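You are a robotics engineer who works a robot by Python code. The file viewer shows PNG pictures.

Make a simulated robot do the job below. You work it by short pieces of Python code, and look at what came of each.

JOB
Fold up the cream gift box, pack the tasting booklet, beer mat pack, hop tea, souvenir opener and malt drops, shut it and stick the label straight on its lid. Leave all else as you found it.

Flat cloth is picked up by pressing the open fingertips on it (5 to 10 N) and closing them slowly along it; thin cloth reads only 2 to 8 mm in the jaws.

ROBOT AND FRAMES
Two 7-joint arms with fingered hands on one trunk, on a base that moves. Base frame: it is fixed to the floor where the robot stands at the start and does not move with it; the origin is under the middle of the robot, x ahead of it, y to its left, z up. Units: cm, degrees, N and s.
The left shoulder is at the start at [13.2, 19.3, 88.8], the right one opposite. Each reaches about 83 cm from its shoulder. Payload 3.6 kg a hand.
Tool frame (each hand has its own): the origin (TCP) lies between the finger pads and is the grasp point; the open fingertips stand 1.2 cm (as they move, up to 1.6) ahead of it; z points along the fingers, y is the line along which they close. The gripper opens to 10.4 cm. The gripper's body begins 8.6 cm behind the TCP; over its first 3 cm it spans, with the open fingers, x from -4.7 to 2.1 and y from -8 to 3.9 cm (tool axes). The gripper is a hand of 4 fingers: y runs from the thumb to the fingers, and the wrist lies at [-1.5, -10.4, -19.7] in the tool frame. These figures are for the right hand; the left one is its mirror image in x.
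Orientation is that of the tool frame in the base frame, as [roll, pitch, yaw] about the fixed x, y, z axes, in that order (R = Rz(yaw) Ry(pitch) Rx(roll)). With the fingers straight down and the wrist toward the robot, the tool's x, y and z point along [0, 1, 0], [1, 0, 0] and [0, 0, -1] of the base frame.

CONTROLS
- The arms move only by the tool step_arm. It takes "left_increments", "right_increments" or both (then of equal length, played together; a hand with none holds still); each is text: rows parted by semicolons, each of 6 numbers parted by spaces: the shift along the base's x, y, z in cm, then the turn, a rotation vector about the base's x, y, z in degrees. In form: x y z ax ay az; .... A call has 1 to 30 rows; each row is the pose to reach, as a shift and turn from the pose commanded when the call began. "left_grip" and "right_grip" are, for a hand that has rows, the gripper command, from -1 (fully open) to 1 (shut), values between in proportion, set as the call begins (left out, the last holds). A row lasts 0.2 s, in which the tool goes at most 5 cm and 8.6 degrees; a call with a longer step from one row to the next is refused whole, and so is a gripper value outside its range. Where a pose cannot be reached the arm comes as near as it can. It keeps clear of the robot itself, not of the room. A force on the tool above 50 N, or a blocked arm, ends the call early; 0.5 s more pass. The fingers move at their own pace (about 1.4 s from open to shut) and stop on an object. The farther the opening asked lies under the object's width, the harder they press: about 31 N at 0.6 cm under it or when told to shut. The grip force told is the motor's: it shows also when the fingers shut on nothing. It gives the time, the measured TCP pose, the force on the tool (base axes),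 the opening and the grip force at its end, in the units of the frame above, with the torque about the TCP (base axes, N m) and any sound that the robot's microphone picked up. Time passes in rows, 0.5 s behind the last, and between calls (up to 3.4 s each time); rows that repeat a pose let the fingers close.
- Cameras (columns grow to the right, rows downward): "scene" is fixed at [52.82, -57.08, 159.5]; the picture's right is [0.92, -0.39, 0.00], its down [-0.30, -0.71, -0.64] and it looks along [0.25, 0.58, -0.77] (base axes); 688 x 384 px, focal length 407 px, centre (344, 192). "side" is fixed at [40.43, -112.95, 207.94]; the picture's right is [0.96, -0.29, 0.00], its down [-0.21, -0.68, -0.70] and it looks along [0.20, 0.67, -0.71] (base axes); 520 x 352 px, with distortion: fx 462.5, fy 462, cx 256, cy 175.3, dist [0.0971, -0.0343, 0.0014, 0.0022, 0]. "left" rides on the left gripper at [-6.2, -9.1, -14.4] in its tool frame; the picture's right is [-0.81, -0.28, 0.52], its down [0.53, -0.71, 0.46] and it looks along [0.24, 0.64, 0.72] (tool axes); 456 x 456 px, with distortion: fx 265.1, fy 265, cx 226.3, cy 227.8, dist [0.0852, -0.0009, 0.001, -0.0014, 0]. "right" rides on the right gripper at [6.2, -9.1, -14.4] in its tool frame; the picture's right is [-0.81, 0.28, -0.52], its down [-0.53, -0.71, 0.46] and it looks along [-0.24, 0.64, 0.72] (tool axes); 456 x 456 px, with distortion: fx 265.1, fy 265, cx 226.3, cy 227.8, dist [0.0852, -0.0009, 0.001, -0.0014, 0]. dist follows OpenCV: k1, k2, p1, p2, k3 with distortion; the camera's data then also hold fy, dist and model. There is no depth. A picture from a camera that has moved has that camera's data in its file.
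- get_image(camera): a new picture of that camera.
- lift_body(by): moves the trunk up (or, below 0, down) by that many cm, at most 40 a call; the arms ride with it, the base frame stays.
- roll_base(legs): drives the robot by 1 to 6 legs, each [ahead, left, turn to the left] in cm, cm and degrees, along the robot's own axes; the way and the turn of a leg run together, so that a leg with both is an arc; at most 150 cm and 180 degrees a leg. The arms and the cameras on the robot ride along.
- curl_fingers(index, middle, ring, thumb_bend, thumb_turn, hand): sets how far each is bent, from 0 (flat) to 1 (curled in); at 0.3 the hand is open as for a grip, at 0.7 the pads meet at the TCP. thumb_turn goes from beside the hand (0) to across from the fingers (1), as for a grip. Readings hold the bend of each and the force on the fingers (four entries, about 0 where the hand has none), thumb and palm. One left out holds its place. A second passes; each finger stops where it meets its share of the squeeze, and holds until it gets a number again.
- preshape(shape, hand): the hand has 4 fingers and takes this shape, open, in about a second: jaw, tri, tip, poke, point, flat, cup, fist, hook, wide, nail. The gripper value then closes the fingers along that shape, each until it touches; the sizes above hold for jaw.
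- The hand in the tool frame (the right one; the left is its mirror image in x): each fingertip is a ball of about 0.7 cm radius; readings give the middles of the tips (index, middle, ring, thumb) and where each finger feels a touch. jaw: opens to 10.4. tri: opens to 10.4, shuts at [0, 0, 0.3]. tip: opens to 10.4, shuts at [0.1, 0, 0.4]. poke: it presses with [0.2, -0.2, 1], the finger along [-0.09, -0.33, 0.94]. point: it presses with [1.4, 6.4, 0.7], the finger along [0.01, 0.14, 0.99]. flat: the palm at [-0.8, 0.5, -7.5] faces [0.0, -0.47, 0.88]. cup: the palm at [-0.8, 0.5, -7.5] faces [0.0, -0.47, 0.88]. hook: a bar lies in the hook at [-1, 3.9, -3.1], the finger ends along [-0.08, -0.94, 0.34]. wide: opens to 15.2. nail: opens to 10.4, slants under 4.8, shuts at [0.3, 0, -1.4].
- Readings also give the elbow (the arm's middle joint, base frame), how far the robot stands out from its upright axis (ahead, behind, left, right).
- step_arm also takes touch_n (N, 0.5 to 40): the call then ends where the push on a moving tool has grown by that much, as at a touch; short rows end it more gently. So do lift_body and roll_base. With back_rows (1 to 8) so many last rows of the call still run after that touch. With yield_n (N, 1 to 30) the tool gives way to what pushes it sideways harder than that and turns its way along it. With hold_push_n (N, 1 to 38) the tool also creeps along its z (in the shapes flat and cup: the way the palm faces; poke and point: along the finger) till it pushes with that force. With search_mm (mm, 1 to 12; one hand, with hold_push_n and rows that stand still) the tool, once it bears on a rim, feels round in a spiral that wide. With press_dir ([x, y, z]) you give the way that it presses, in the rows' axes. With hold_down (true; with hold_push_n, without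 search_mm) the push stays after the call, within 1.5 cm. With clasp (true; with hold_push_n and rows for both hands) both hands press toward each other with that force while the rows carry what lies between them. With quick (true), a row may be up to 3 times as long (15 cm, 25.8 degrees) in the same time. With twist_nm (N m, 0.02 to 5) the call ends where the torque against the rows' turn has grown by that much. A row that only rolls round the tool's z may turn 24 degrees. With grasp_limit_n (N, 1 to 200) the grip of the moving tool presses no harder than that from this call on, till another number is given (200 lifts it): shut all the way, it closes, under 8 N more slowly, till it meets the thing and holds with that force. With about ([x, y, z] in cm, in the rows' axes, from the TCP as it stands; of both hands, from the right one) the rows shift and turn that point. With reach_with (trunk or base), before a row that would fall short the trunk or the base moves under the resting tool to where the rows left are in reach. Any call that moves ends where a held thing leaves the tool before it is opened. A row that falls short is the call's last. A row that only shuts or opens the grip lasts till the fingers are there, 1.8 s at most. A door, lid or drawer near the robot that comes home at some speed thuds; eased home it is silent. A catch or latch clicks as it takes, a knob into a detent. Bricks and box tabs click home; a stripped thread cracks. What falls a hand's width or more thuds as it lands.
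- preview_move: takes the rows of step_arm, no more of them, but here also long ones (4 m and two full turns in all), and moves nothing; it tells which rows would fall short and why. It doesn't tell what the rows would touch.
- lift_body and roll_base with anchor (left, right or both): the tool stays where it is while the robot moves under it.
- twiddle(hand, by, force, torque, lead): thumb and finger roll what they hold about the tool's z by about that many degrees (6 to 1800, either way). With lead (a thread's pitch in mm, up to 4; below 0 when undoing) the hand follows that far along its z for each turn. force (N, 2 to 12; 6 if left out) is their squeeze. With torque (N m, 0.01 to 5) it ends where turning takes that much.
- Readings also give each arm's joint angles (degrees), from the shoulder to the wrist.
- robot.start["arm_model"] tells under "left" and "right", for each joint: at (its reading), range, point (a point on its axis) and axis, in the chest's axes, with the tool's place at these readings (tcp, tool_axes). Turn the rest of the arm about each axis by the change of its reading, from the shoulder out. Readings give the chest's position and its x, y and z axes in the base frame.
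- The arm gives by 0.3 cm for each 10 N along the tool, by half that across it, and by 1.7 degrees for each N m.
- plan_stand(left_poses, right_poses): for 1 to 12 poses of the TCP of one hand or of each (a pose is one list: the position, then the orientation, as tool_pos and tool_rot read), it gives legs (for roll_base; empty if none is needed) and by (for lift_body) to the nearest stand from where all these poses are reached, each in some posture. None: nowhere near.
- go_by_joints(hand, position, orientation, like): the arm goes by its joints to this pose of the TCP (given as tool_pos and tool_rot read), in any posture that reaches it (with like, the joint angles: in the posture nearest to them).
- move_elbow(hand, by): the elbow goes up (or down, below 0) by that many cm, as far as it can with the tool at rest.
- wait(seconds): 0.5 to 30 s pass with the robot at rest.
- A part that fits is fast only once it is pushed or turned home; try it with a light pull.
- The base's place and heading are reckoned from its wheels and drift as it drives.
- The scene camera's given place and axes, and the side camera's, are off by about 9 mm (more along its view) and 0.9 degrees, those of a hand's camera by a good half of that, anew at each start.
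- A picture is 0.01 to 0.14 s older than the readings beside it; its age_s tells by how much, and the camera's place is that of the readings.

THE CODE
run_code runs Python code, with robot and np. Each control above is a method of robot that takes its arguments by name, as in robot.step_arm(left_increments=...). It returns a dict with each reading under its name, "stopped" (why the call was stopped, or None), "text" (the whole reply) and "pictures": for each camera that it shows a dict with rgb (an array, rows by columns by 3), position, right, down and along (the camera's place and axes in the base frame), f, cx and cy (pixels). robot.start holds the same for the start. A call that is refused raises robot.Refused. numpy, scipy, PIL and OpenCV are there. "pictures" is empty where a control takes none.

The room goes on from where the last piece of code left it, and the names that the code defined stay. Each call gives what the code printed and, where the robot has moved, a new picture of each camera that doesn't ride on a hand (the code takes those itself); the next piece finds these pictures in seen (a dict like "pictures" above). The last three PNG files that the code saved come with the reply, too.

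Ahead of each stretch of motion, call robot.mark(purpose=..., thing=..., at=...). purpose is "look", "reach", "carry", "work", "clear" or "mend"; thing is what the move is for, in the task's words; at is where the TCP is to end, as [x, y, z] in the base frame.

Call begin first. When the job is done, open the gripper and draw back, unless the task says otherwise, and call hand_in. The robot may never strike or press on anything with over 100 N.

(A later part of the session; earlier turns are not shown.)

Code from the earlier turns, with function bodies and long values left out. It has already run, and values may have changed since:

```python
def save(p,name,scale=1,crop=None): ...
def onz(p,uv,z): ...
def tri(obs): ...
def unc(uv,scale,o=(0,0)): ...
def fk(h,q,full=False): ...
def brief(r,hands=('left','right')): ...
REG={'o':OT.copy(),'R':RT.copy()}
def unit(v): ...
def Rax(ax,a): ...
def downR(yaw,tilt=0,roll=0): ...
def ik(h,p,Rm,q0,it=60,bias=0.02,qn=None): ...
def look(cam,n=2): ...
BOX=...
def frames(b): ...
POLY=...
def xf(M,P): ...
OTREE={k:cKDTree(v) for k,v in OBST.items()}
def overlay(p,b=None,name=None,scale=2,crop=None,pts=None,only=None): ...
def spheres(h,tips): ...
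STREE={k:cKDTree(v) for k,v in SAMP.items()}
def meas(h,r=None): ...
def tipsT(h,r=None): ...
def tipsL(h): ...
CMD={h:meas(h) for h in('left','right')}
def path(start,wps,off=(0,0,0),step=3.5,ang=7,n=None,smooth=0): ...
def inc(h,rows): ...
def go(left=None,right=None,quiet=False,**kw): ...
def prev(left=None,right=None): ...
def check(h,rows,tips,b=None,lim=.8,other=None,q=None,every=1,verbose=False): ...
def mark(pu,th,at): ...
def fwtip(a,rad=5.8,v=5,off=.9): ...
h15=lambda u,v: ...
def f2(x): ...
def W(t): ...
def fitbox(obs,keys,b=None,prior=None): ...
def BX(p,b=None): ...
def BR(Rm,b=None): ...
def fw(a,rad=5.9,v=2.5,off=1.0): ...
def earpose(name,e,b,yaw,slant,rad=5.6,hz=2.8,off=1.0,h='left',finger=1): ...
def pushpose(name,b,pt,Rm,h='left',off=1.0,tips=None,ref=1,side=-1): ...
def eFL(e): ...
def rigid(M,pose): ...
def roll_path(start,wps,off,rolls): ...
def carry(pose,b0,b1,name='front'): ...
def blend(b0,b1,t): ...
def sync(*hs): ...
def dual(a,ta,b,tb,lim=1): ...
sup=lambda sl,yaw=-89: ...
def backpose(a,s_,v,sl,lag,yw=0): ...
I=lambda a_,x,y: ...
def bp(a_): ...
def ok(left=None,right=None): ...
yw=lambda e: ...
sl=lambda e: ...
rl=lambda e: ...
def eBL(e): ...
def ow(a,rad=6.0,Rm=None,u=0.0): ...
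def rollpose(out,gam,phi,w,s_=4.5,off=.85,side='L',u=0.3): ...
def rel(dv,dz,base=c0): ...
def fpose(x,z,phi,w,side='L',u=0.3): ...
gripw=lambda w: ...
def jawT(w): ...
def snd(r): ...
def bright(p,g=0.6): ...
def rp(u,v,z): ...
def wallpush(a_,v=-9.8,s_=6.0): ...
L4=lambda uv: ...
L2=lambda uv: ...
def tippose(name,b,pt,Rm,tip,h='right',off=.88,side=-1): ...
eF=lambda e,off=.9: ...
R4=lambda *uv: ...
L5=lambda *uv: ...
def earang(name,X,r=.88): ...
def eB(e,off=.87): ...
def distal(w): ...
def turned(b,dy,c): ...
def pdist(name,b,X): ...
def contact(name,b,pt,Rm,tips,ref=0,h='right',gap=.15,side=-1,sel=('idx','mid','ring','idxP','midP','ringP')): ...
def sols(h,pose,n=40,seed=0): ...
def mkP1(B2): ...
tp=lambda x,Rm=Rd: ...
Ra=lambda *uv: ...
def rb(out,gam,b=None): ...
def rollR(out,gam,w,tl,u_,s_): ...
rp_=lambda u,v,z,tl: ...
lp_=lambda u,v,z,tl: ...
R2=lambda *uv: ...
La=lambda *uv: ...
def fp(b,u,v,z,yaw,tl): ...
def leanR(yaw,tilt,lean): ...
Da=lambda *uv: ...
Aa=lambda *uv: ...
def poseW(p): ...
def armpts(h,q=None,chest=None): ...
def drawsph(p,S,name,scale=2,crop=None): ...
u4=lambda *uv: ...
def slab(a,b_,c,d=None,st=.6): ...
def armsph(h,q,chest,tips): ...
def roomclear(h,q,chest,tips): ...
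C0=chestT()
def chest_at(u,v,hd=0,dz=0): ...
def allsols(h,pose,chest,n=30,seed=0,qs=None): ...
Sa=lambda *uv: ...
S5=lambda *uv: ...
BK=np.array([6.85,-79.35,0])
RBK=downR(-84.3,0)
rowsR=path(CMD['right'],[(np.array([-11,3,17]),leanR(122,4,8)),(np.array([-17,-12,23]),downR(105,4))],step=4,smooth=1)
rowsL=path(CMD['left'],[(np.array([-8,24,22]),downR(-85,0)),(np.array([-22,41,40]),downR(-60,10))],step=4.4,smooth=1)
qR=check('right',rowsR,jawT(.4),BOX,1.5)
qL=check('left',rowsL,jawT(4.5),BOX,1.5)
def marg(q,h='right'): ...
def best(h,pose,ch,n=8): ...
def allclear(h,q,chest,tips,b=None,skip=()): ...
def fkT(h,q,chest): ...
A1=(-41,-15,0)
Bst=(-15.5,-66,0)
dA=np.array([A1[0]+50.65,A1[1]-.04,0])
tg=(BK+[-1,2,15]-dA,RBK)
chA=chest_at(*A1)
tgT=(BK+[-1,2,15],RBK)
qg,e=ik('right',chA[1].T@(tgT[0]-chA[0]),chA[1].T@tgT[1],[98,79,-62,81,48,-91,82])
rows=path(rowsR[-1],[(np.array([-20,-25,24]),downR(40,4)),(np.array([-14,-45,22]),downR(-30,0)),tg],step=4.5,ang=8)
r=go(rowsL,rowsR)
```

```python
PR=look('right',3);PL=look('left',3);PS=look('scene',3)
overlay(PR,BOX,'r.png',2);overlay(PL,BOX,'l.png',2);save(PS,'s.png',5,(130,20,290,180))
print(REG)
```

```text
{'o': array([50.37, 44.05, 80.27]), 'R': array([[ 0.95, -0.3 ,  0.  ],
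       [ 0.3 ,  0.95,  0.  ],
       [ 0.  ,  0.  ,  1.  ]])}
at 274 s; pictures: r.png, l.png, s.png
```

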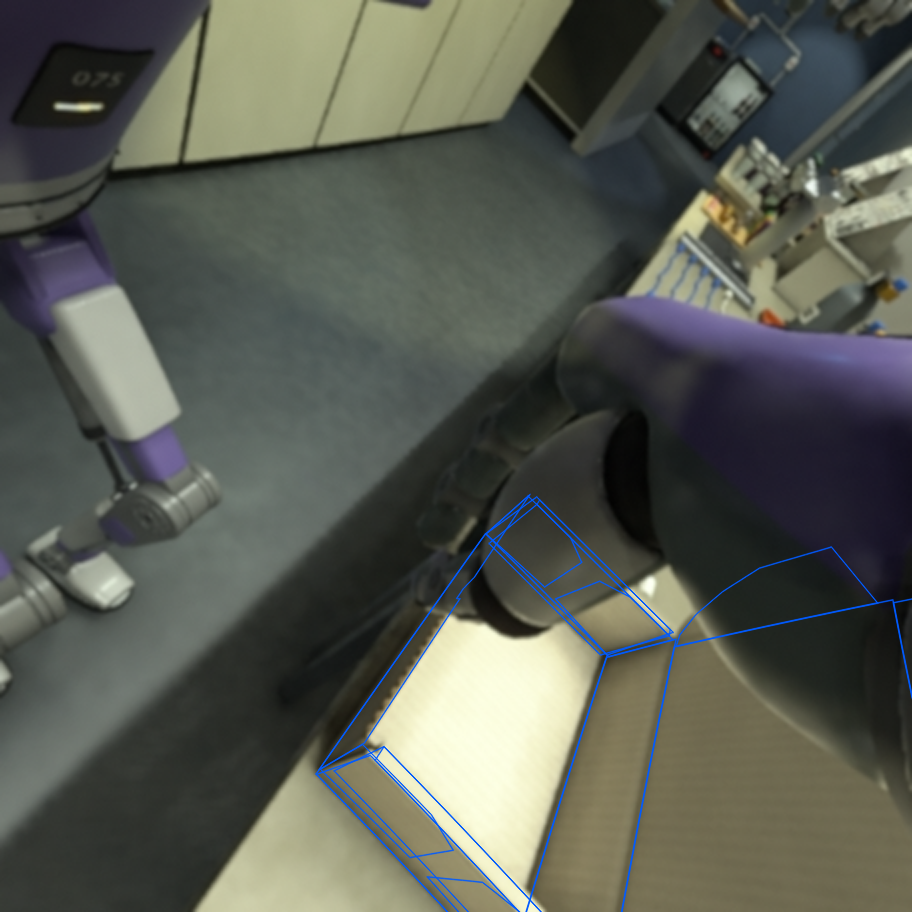

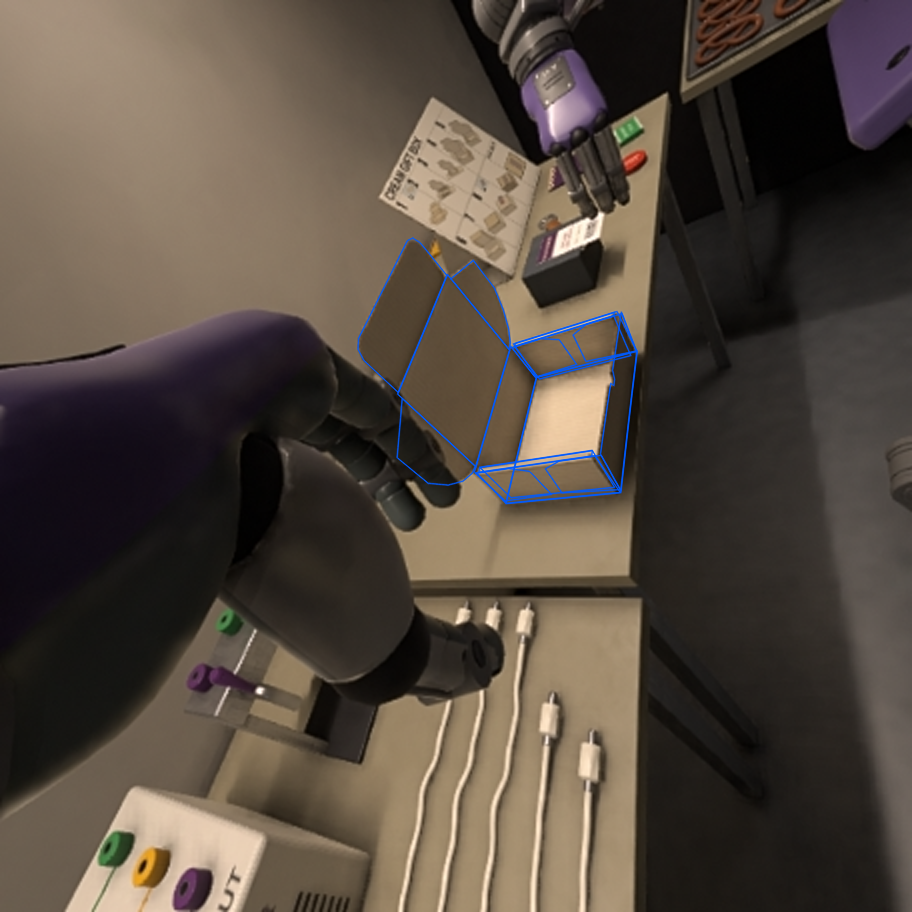

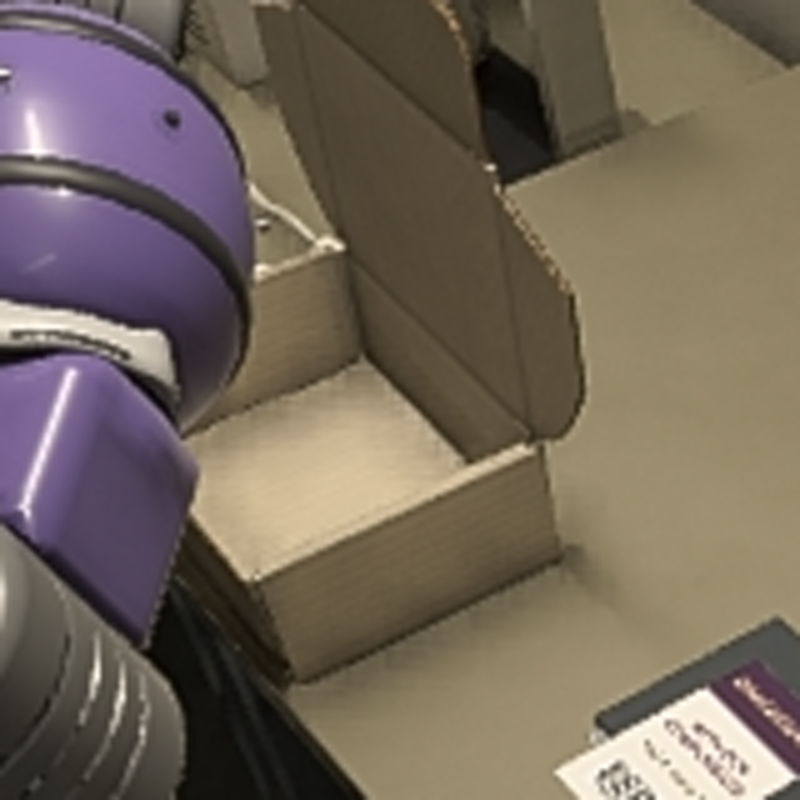

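```python
PL0=PL;REG0=dict(REG)
mark('reach','tasting booklet',BK+[0,0,.6])
pw=poseW(tg)
try:
    r=robot.go_by_joints(hand='right',position=pw[:3],orientation=pw[3:],like=[98,80,-62,81,49,-91,83]);brief(r);print(r['text'][:600])
except robot.Refused as e:
    print('refused',e)
```

```text
t=278.0 stopped=None
 L T=[-21.94  41.02  39.98] F=[ 0.69  0.52 -0.7 ] w=4.55 g=0.0 q=[ 89. 115. -28.  96. 151. -95. -53.] ff=[0.1, 0.0, 0.0, 0.0, 0.0, 0.0]
 R T=[ -3.67 -62.4   15.05] F=[-0.1   0.35  0.4 ] w=0.3 g=0.0 q=[ 98.  79. -61.  81.  48. -92.  82.] ff=[0.0, 0.0, 0.0, 0.1, 0.0, 0.0]
time_s: 278.0
left_tool_pos: [17.04, 76.5, 120.25]
left_tool_rot: [169.9, -0.3, 47.1]
left_force: [0.5, 0.7, -0.7]
left_wrist_torque: [-0.02, -0.02, -0.02]
left_gripper_width: 4.55
left_grasp_force: 0.0
left_shape: jaw
left_bend: [0.53, 0.53, 0.53, 0.53, 1.0]
left_finger forces: [0.1, 0.0, 0.0, 0.0, 0.0, 0.0]
left_fingertips: [[-0.6, 2.84, 0.39], [1.08, 2.89, 0.42], [2.72, 2.95, -0.07], [0.03, -3.06, 0.3]]
left_joint angles: [88.6, 115.1, -28.1, 96.2, 151.2, -95.0, -53.2]
left_elbow: [-13.63, 74.42, 122.37]
right_tool_pos: [65.77, -16.53, 95.32]
right_tool_rot: [-179.9, 0.0, 23.0]
right_force:
at 278 s; pictures: scene, side
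```

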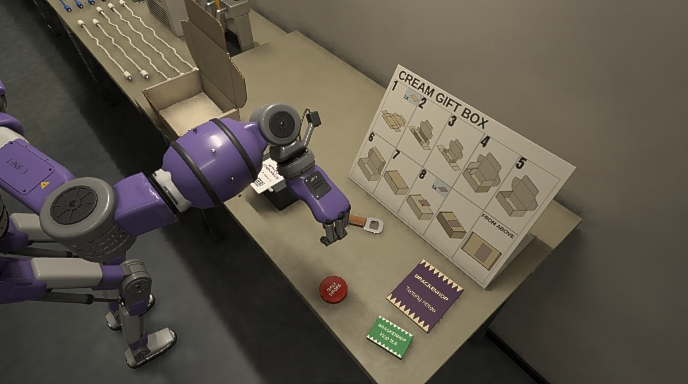

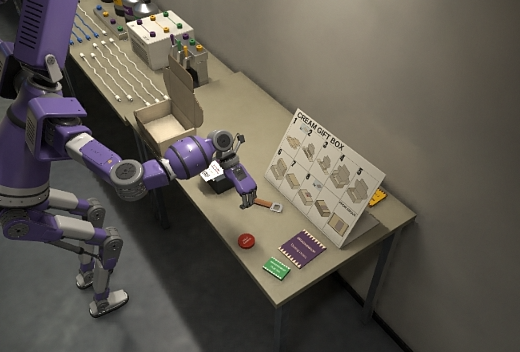

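```python
PR1=look('right',4);PL1=look('left',4);PS1=look('scene',3);PD1=look('side',3)
save(PR1,'r1.png',2)
r=robot.roll_base(legs=[[9.6,-15,0]]);brief(r)
r=robot.preshape(shape='wide',hand='right');brief(r);print(r['right_fingertips'])
print({k:r[k] for k in r if 'base' in k})
PR2=look('right',4);PL2=look('left',4);save(PR2,'r2.png',2);overlay(PL2,BOX,'l.png',2)
```

```text
t=280.0 stopped=None
 L T=[-12.54  26.29  39.98] F=[-0.58  0.5   0.8 ] w=4.55 g=0.1 q=[ 89. 115. -28.  96. 151. -95. -53.]
 R T=[  5.75 -77.15  15.07] F=[-0.32  0.31  0.4 ] w=0.3 g=0.0 q=[ 98.  79. -61.  81.  48. -92.  82.] ff=[0.0, 0.0, 0.1, 0.1, 0.1, 0.0]
t=280.9 stopped=None
 L T=[-12.43  26.12  39.95] F=[-0.38 -0.2  -0.1 ] w=4.55 g=0.1 q=[ 89. 115. -28.  96. 151. -95. -53.]
 R T=[  5.92 -77.3   15.1 ] F=[ 1.27 -0.3   0.  ] w=14.68 g=0.1 q=[ 98.  79. -61.  81.  48. -92.  82.] ff=[0.1, 0.0, 0.1, 0.0, 0.0, 0.1]
[[0.64, 8.18, -1.28], [-1.11, 8.04, -1.12], [-2.76, 8.1, -1.53], [-0.1, -8.1, -1.17]]
{}
at 281 s; pictures: scene, side, r1.png, r2.png, l.png
```

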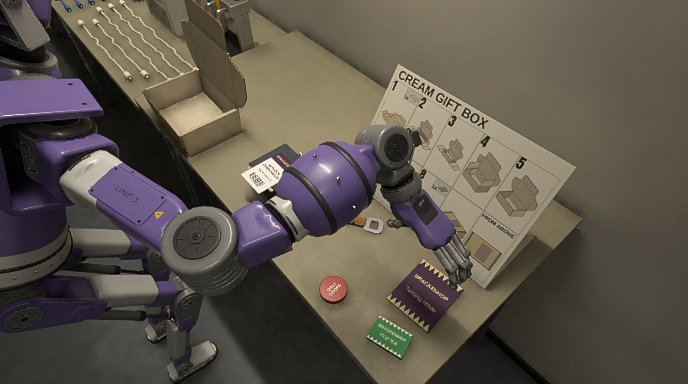

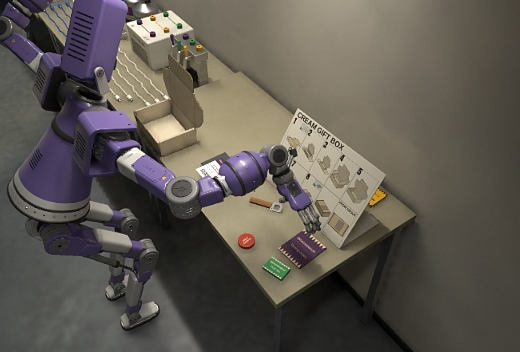

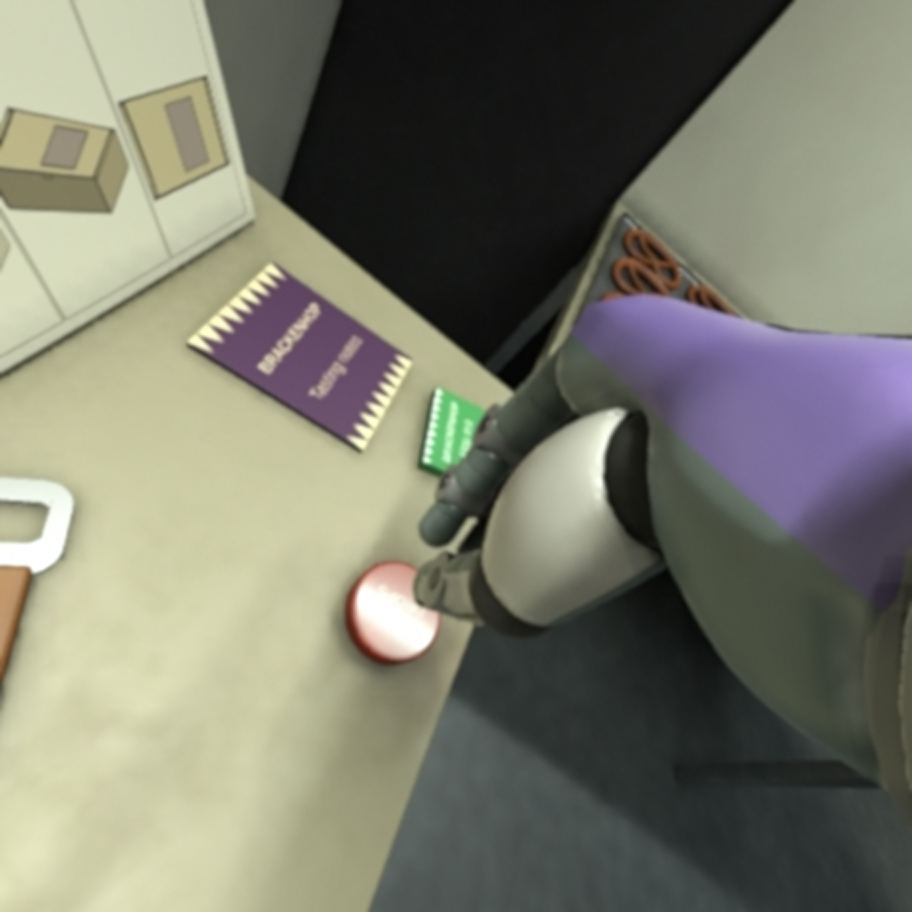

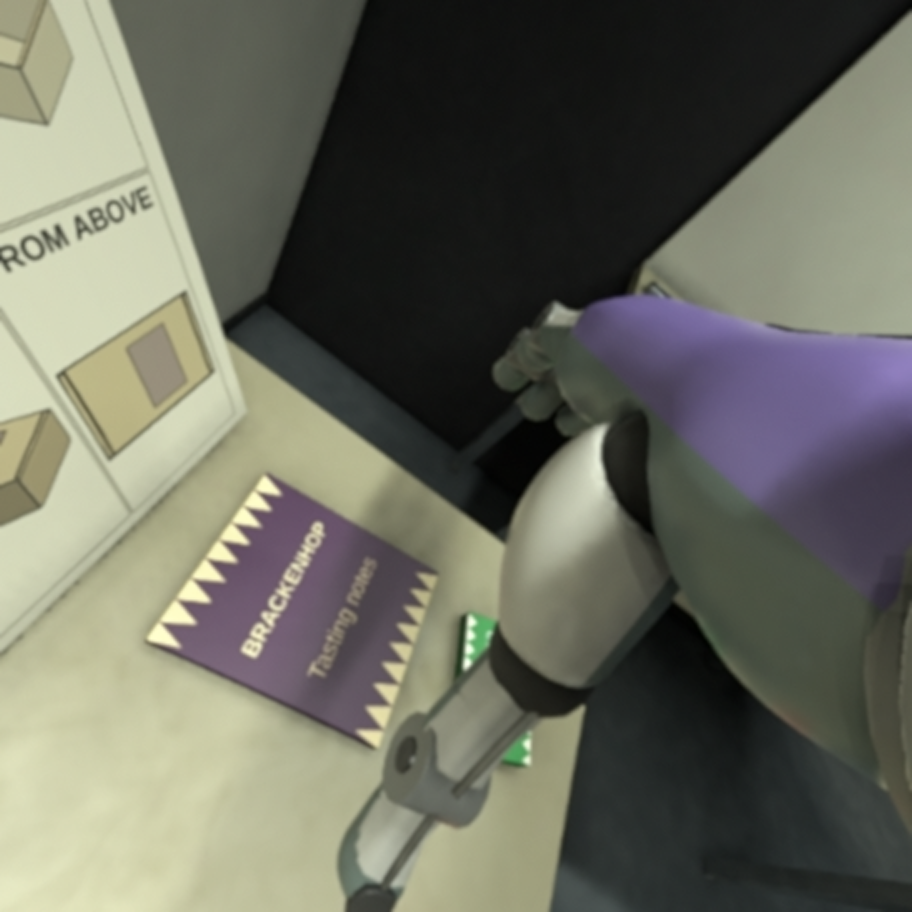

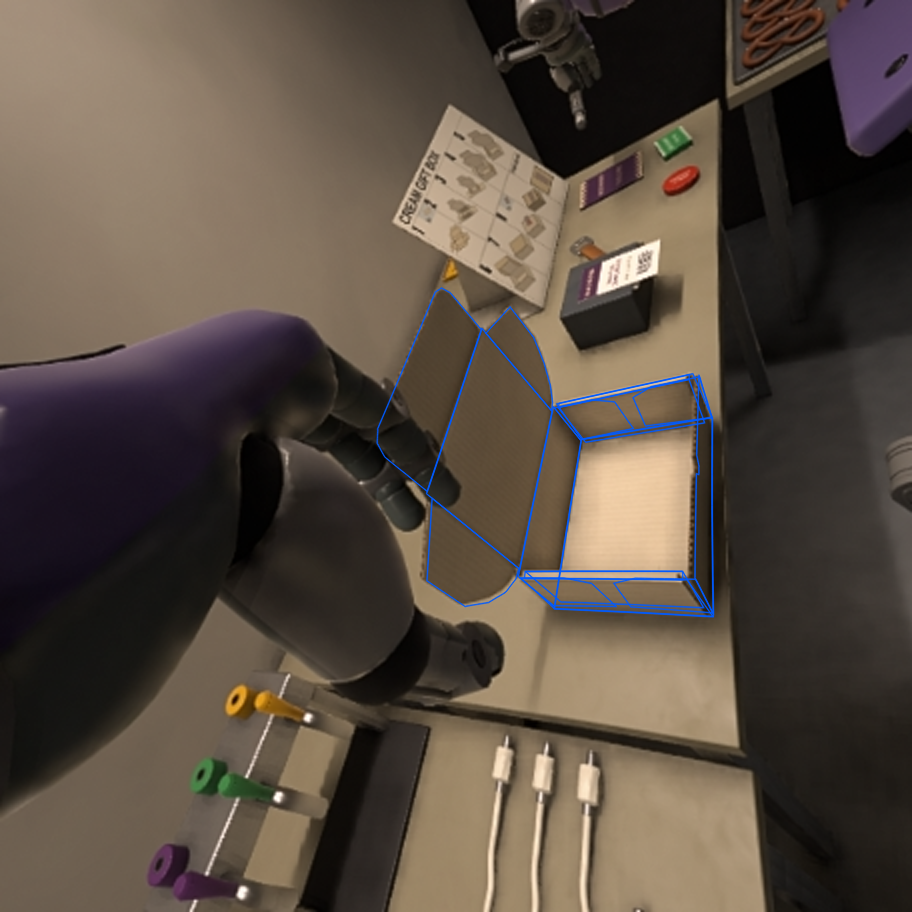

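```python
save(PR2,'a.png',5,(60,220,240,390));save(PR1,'b.png',7,(80,120,220,240))
U2=lambda *uv:np.array(unc(uv,2))
c1=[(275,262),(411,361),(363,449),(188,343)];c2=[(269,474),(438,573),(377,747),(146,639)]
for a,b_ in zip(c1,c2):
    print(tri([(PR1,U2(*a)),(PR2,U2(*b_))]),onz(PR1,U2(*a),.1),onz(PR2,U2(*b_),.1))
```

```text
(array([ 13.35, -84.67,  -0.3 ]), array([0.04, 0.04])) [ 13.21 -84.2    0.1 ] [ 13.28 -84.46   0.1 ]
(array([  0.93, -86.01,  -0.69]), array([0.15, 0.15])) [  1.03 -84.99   0.1 ] [  1.06 -85.65   0.1 ]
(array([ -0.08, -75.4 ,  -0.34]), array([0.06, 0.06])) [ -0.02 -75.01   0.1 ] [  0.02 -75.32   0.1 ]
(array([ 12.49, -74.2 ,  -0.61]), array([0.04, 0.04])) [ 12.24 -73.66   0.1 ] [ 12.41 -74.07   0.1 ]
at 281 s; pictures: a.png, b.png
```

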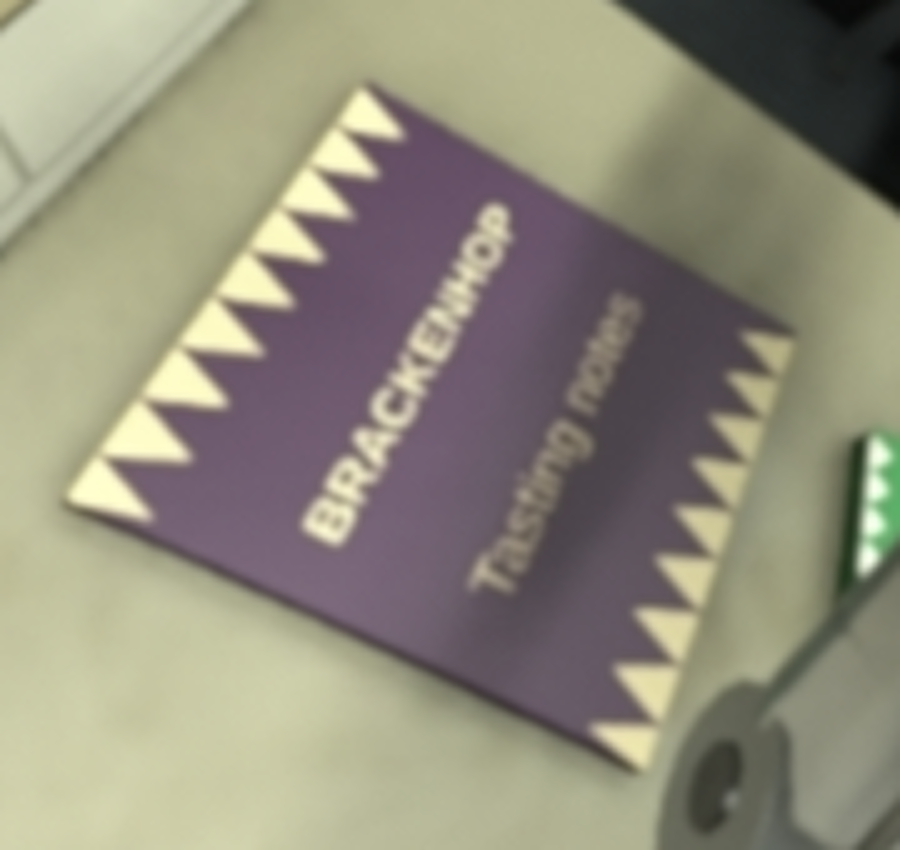

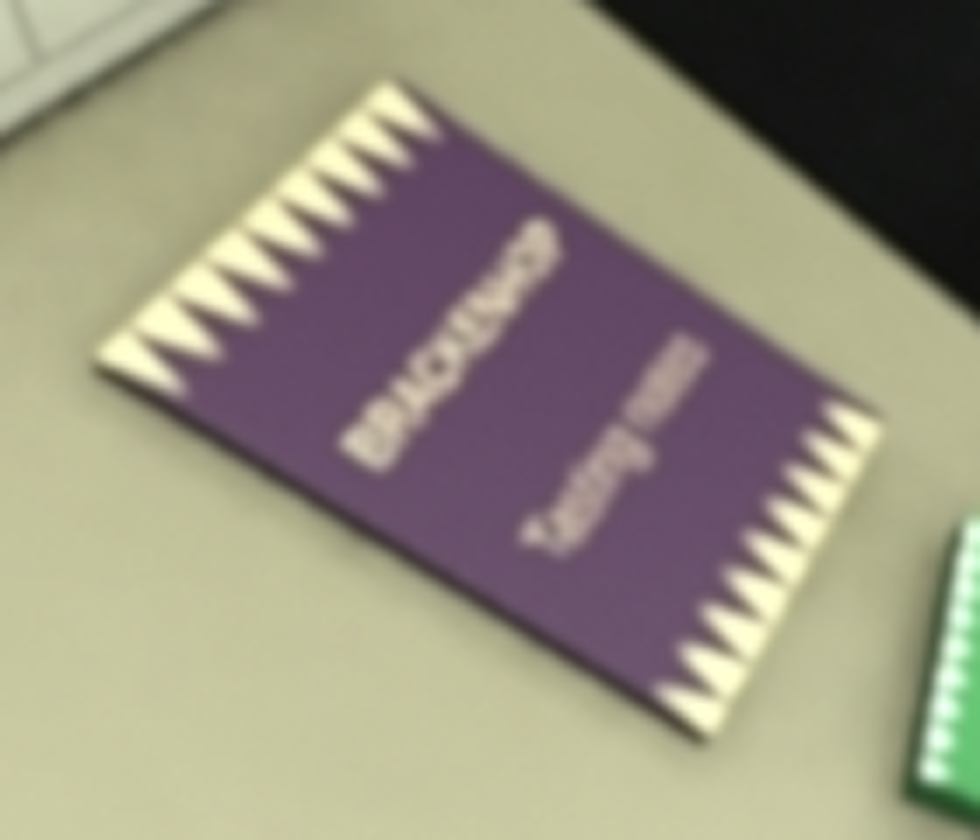

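```python
Cn=np.array([onz(PR2,U2(*b_),.25) for b_ in c2]);BK=np.r_[Cn.mean(0)[:2],0];e1=(Cn[0]-Cn[1]+Cn[3]-Cn[2])/2;e2=(Cn[3]-Cn[0]+Cn[2]-Cn[1])/2
yb=(np.degrees(np.arctan2(e1[1],e1[0]))+np.degrees(np.arctan2(e2[1],e2[0]))-90)/2
print(BK,np.linalg.norm(e1),np.linalg.norm(e2),yb)
def graspR(yaw,lean=5,tilt=1):
    """lean>0 lowers the ring side; tilt>0 lowers the thumb"""
    return downR(yaw,tilt)@Rax([0,1,0],lean)
RBK=graspR(yb-90,5,1);print((jawT(10.3)@RBK.T).round(2))
RBK=graspR(yb-90,-5,1);print((jawT(10.3)@RBK.T).round(2))
```

```text
[  6.71 -79.81   0.  ] 12.30255056866353 10.353707113894451 5.458377668328694
[[ 1.22 -5.71 -0.11]
 [-0.5  -5.93 -0.41]
 [-2.21 -6.14 -0.16]
 [-0.54  5.82 -0.32]]
[[ 1.17 -5.72 -0.23]
 [-0.57 -5.94 -0.22]
 [-2.22 -6.13  0.33]
 [-0.58  5.82 -0.32]]
at 281 s; pictures: none, as the robot has not moved
```

```python
RBK=graspR(yb-90,5,.7);GB=BK+RBK@[.55,0,0];GB[2]=0
sync('right')
rows=path(CMD['right'],[(GB+[0,0,3.2],RBK)],step=3)
check('right',rows,jawT(10.4),BOX,1.5)
r=go(None,rows,right_grip=-.66,grasp_limit_n=12);print(r['right_fingertips']);print(tipsT('right').round(2))
PR=look('right',4);tp=tipsT('right')
overlay(PR,BOX,'r.png',2,pts=np.vstack([Cn,np.c_[tp[:,:2],np.full(4,-.3)]]),only=[])
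```

```text
4 [  7.3 -79.8   3.2] {}  [ 86.  76. -67.  72.  47. -69.  92.]
   right err [-0.02 -0.02 -0.  ] 0.0
t=282.4 stopped=None
 L T=[-12.43  26.11  39.96] F=[ 0.07 -0.13  1.1 ] w=4.55 g=0.0 q=[ 89. 115. -28.  96. 151. -95. -53.] ff=[0.0, 0.0, 0.1, 0.0, 0.0, 0.1]
 R T=[  7.23 -79.78   3.2 ] F=[0.25 0.45 0.5 ] w=12.55 g=0.1 q=[ 84.  76. -64.  72.  46. -69.  92.] ff=[0.0, 0.1, 0.1, 0.0, 0.0, 0.0]
 right joints allow a turn about the tool's z of: [50.0, -50.0]
[[0.65, 6.89, -0.33], [-1.04, 6.99, -0.27], [-2.81, 7.08, -0.71], [-0.01, -7.03, -0.44]]
[[  8.51 -86.58   3.67]
 [  6.85 -86.84   3.46]
 [  5.06 -87.1    3.75]
 [  6.51 -72.79   3.55]]
at 282 s; pictures: scene, side, r.png
```

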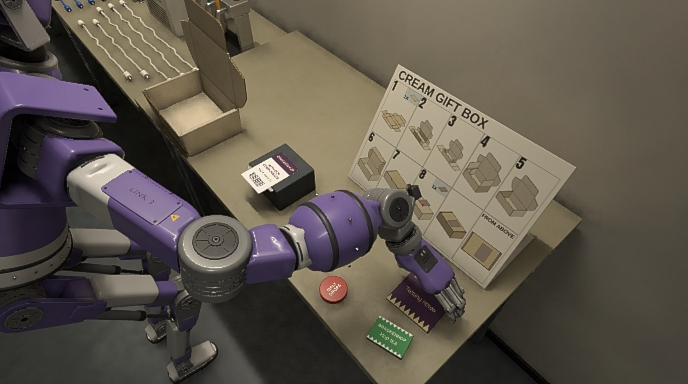

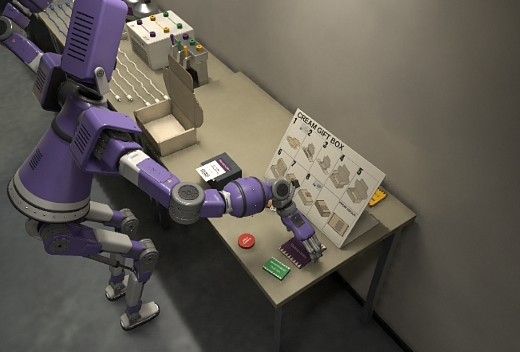

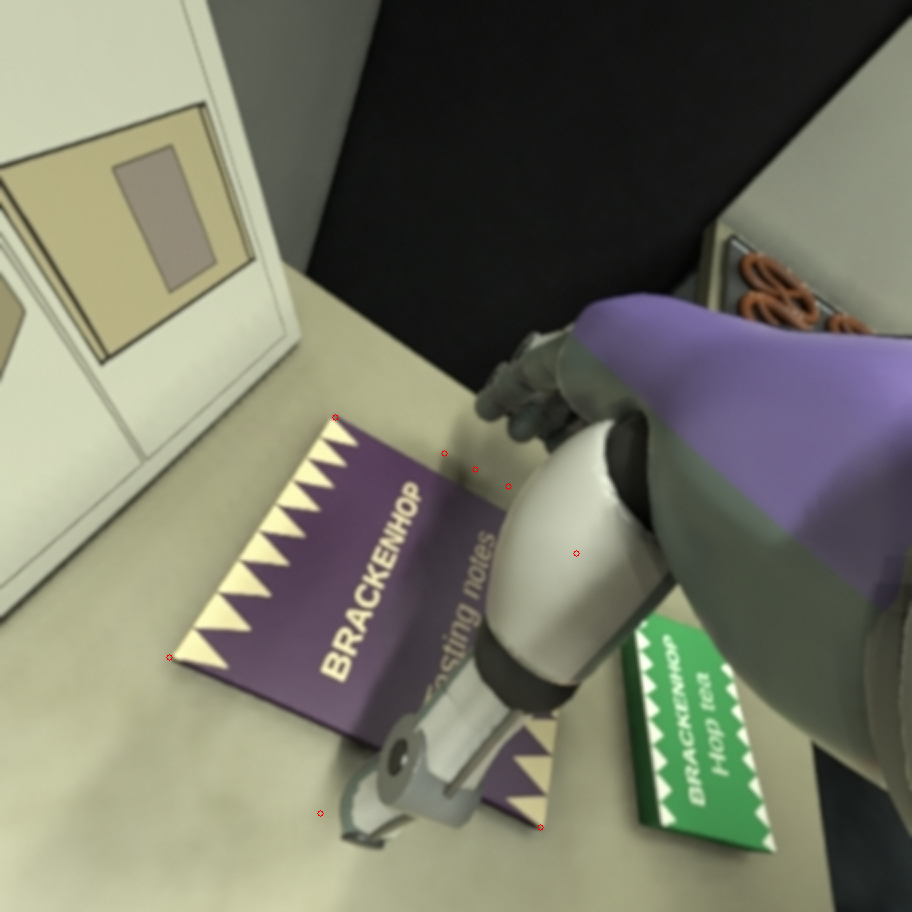

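```python
PR3=PR
rows=path(CMD['right'],[(GB+[0,0,1.3],RBK)],step=1)+path((GB+[0,0,1.3],RBK),[(GB+[0,0,-.1],RBK)],step=.3)
r=go(None,rows,right_grip=-.52,touch_n=3);print(tipsT('right').round(2))
if r['stopped'] and tipsT('right')[:,2].min()<.65:
    r=go(None,[CMD['right']]*4,right_grip=1,grasp_limit_n=12,hold_push_n=3);print(tipsT('right').round(2));print({k:r[k] for k in r if 'touch' in k})
PR=look('right',3);overlay(PR,BOX,'r.png',2,pts=Cn,only=[])
```

```text
right err [0.08 0.02 0.67] 0.1
t=284.7 stopped=stopped in row 7 (right hand): the force on the tool changed by as much as was asked; the commanded pose now lies on the row's line, as far along as the tool got
 L T=[-12.43  26.12  39.95] F=[ 0.65  1.05 -0.2 ] w=4.55 g=0.0 q=[ 89. 115. -28.  96. 151. -95. -53.] ff=[0.0, 0.0, 0.1, 0.0, 0.0, 0.0]
 R T=[  7.34 -79.74   0.57] F=[-0.26  0.82 -0.3 ] w=11.54 g=0.0 q=[ 81.  74. -65.  70.  45. -67.  93.] ff=[0.1, 0.1, 0.0, 0.1, 0.0, 0.0]
 right joints allow a turn about the tool's z of: [50.0, -50.0]
 stopped in row 7 (right hand): the force on the tool changed by as much as was asked; the commanded pose now lies on the row's line, as far along as the tool got
[[  8.59 -86.14   0.82]
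 [  6.86 -86.39   0.54]
 [  5.23 -86.58   0.77]
 [  6.72 -73.27   0.54]]
   right err [-0.13  0.03  0.28] 0.5
t=286.2 stopped=None
 L T=[-12.46  26.16  39.94] F=[-0.83  0.37 -0.6 ] w=4.55 g=0.2 q=[ 89. 115. -28.  96. 151. -95. -53.] ff=[0.1, 0.0, 0.1, 0.1, 0.1, 0.1]
 R T=[  7.21 -79.71   0.85] F=[-0.67  0.53  4.7 ] w=9.93 g=9.4 q=[ 81.  74. -65.  70.  45. -67.  94.] ff=[3.4, 2.3, 1.3, 0.0, 6.3, 0.0]
 left_mean force: [-0.02, 0.12, -0.14]
 right_mean force: [0.55, -0.71, 3.4]
 right_touch: [[0.54, 5.44, 0.58], [-1.41, 5.96, 0.89], [-2.81, 5.27, 0.23], [0.05, -5.16, 0.37]]
 right joints allow a turn about the tool's z of: [50.0, -50.0]
[[  8.51 -85.4    0.74]
 [  6.68 -85.67   0.64]
 [  5.09 -85.77   0.79]
 [  6.71 -74.04   0.48]]
{'right_touch': [[0.54, 5.44, 0.58], [-1.41, 5.96, 0.89], [-2.81, 5.27, 0.23], [0.05, -5.16, 0.37]]}
at 286 s; pictures: scene, side, r.png
```

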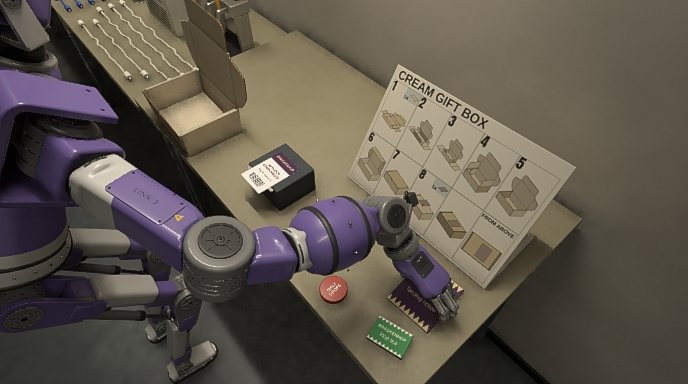

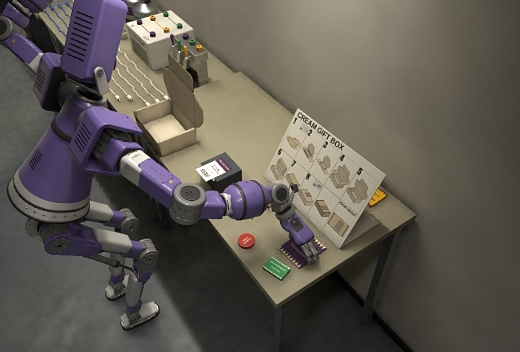

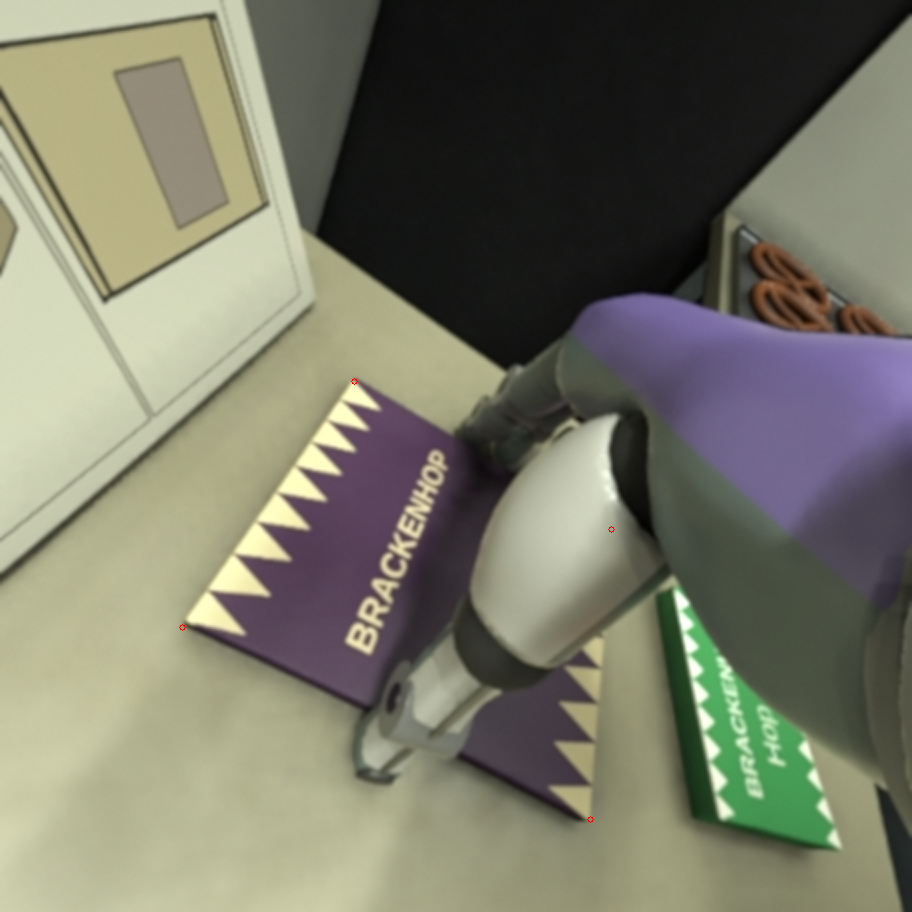

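```python
pg=meas('right');BKtool=(Cn-pg[0])@pg[1]
mark('carry','tasting booklet',BX([.6,-2,1.2]))
sync('right');p0,R0=CMD['right']
rows=[(p0+[0,0,z],R0) for z in(.4,1,1.8,2.8,4)]
r=go(None,rows);print(tipsT('right').round(2),r.get('right_touch'))
PR=look('right',3);m=meas('right');overlay(PR,BOX,'r.png',2,pts=m[0]+BKtool@m[1].T,only=[])
```

```text
right err [-0.12 -0.03 -2.51] 0.5
t=287.5 stopped=stopped in row 5 (right hand): the held thing left the tool; the commanded pose is now the measured one
 L T=[-12.41  26.09  39.95] F=[0.41 0.29 0.  ] w=4.55 g=0.0 q=[ 89. 115. -28.  96. 151. -95. -53.] ff=[0.1, 0.0, 0.0, 0.1, 0.0, 0.0]
 R T=[  7.09 -79.73   2.24] F=[ 0.32 -0.31 -0.2 ] w=8.6 g=0.1 q=[ 82.  76. -63.  72.  46. -69.  93.] ff=[0.0, 0.0, 0.0, 0.1, 0.0, 0.0]
 right joints allow a turn about the tool's z of: [50.0, -50.0]
 stopped in row 5 (right hand): the held thing left the tool; the commanded pose is now the measured one
[[  8.07 -84.32   1.85]
 [  6.54 -84.67   1.77]
 [  4.92 -84.94   2.02]
 [  6.62 -74.78   1.88]] None
at 288 s; pictures: scene, side, r.png
```

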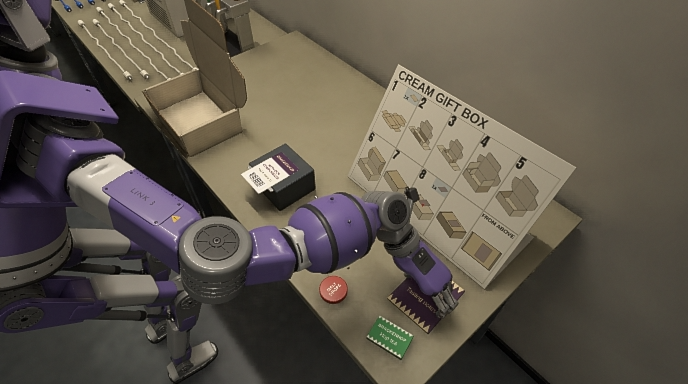

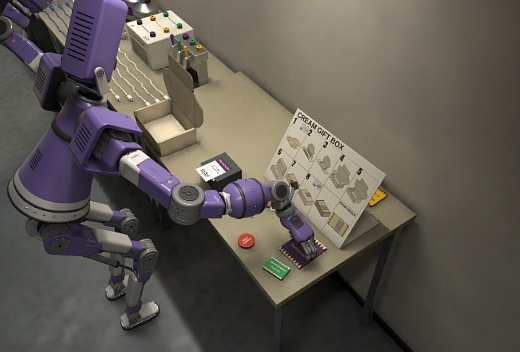

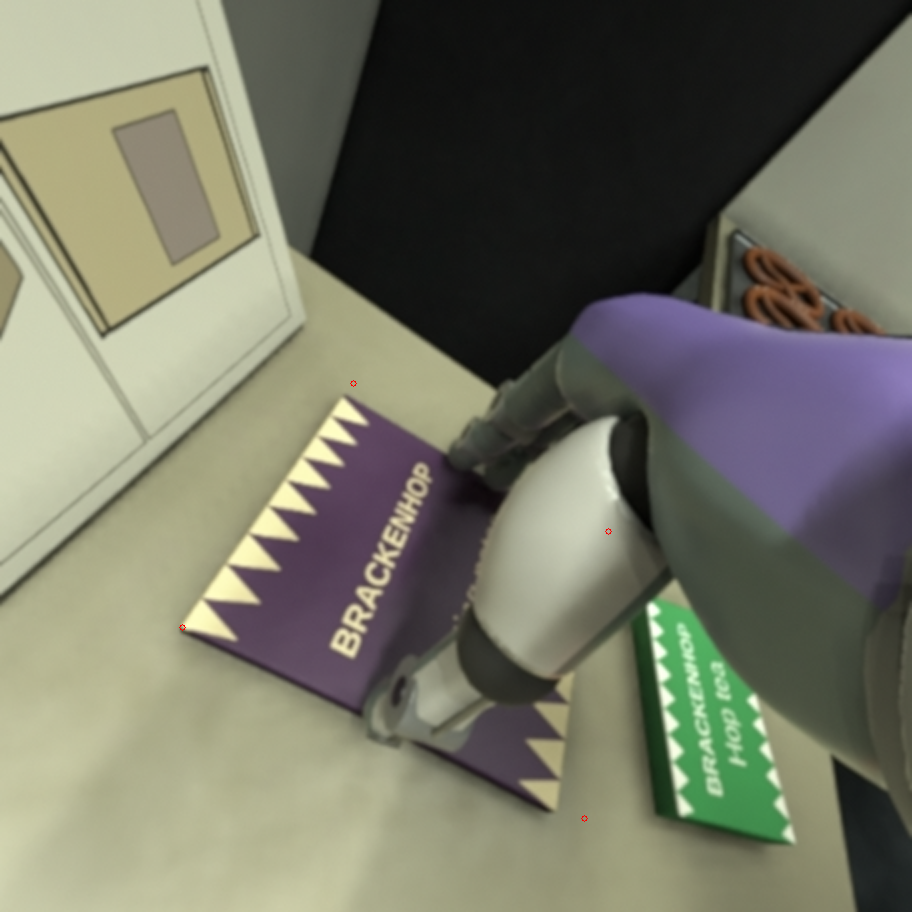

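```python
overlay(PR,BOX,'r.png',2,pts=Cn,only=[])
save(PR,'a.png',8,(80,290,190,380))
for a in((346,395),(553,811),(181,628)):print(onz(PR,U2(*a),.25))
print(Cn)
```

```text
[ 13.31 -84.88   0.25]
[  0.11 -75.44   0.25]
[ 12.48 -74.4    0.25]
[[ 13.27 -84.38   0.25]
 [  1.1  -85.56   0.25]
 [  0.08 -75.28   0.25]
 [ 12.4  -74.03   0.25]]
at 288 s; pictures: r.png, a.png
```

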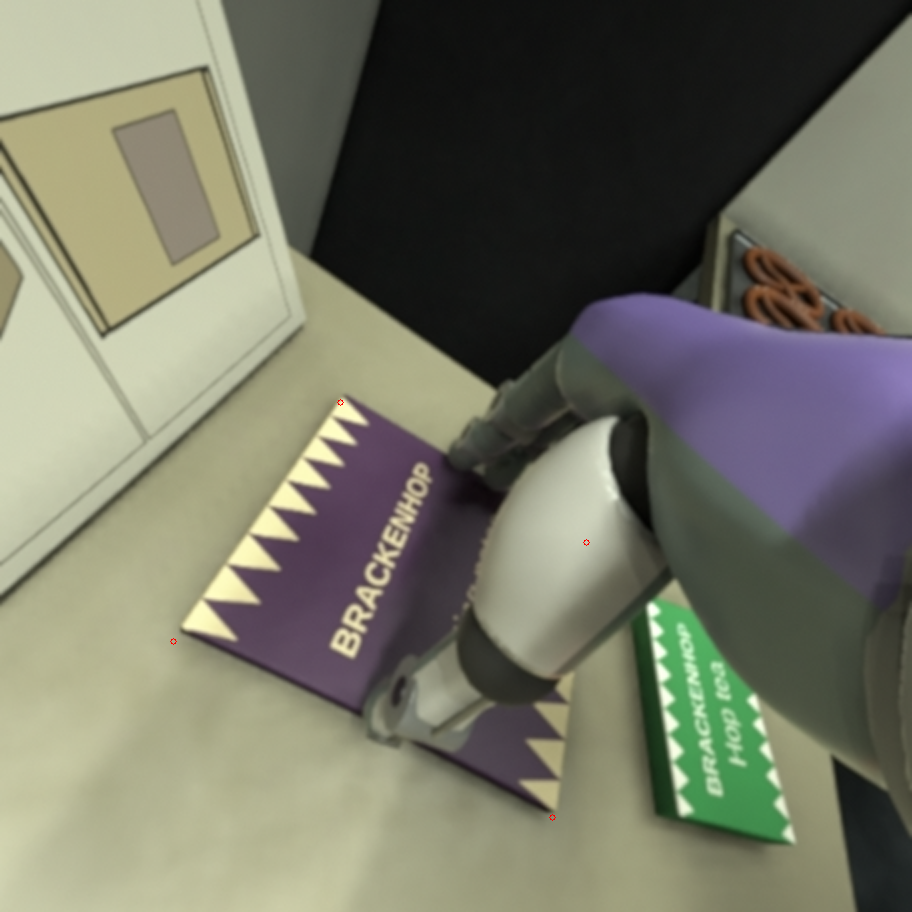

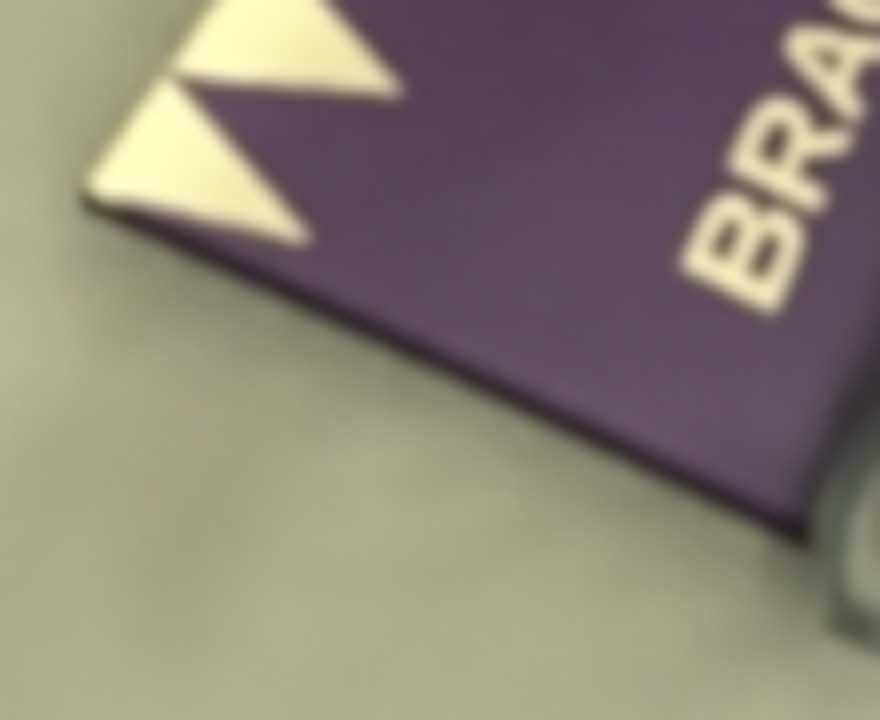

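```python
Cn=Cn+[0.04,-.36,0];BK=np.r_[Cn.mean(0)[:2],0]
RBK=graspR(yb-90+.3,5,-.6);GB=BK+RBK@[.55,0,0];GB[2]=0
print((jawT(10.3)@RBK.T).round(2))
mark('mend','tasting booklet',GB+[0,0,.7])
rows=path(CMD['right'],[(GB+[0,0,1.8],RBK)],n=2)+path((GB+[0,0,1.8],RBK),[(GB+[0,0,-.2],RBK)],step=.3)
r=go(None,rows,right_grip=-.5,touch_n=6);print(tipsT('right').round(2),r.get('right_touch'))
```

```text
[[ 1.25 -5.7  -0.27]
 [-0.47 -5.92 -0.58]
 [-2.18 -6.15 -0.33]
 [-0.57  5.83 -0.16]]
   right err [0.08 0.08 0.82] 0.6
t=289.9 stopped=stopped in row 9 (right hand): the force on the tool changed by as much as was asked; the commanded pose now lies on the row's line, as far along as the tool got
 L T=[-12.45  26.14  39.94] F=[ 0.01  1.68 -0.8 ] w=4.55 g=0.0 q=[ 89. 115. -28.  96. 151. -95. -53.] ff=[0.1, 0.2, 0.0, 0.1, 0.0, 0.0]
 R T=[  7.37 -80.04   0.62] F=[0.72 0.29 2.8 ] w=11.28 g=0.0 q=[ 81.  74. -63.  68.  46. -66.  91.] ff=[0.1, 2.8, 0.1, 0.0, 0.0, 0.0]
 right_touch: [None, [-1.42, 6.76, 0.82], None, None]
 right joints allow a turn about the tool's z of: [40.0, -50.0]
 stopped in row 9 (right hand): the force on the tool changed by as much as was asked; the commanded pose now lies on the row's line, as far along as the tool got
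[[  8.6  -86.3    0.59]
 [  6.93 -86.53   0.4 ]
 [  5.27 -86.7    0.65]
 [  6.77 -73.54   0.76]] [None, [-1.42, 6.76, 0.82], None, None]
at 290 s; pictures: scene, side
```

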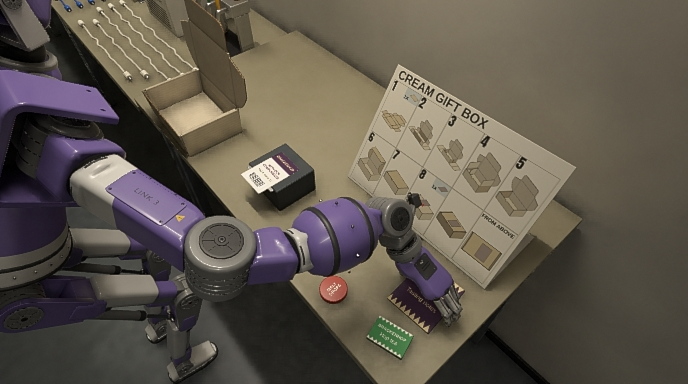

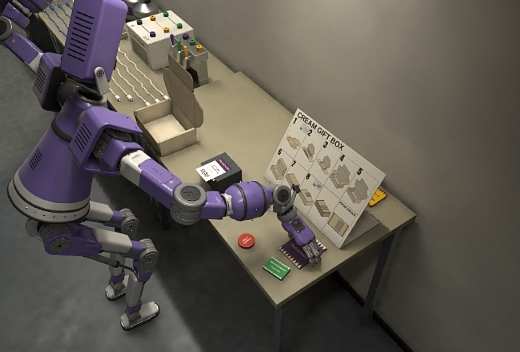

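```python
r=go(None,[CMD['right']]*4,hold_push_n=10);print(tipsT('right').round(2),r.get('right_touch'))
```

```text
right err [-0.04  0.07  0.02] 0.8
t=291.0 stopped=None
 L T=[-12.34  26.23  39.92] F=[ 0.16  0.16 -0.8 ] w=4.55 g=0.0 q=[ 89. 115. -28.  96. 151. -95. -53.] ff=[0.1, 0.0, 0.0, 0.0, 0.1, 0.0]
 R T=[  7.33 -79.97   0.64] F=[-0.2   2.69  9.3 ] w=11.27 g=0.0 q=[ 80.  74. -63.  68.  45. -66.  92.] ff=[0.0, 9.1, 0.1, 0.1, 0.1, 0.0]
 left_mean force: [-0.12, -0.11, -0.25]
 right_mean force: [-0.36, 1.6, 7.27]
 right_touch: [None, [-1.65, 6.65, 0.89], None, None]
 right joints allow a turn about the tool's z of: [40.0, -50.0]
[[  8.55 -86.23   0.7 ]
 [  6.88 -86.47   0.51]
 [  5.22 -86.63   0.75]
 [  6.73 -73.47   0.69]] [None, [-1.65, 6.65, 0.89], None, None]
at 291 s; pictures: scene, side
```

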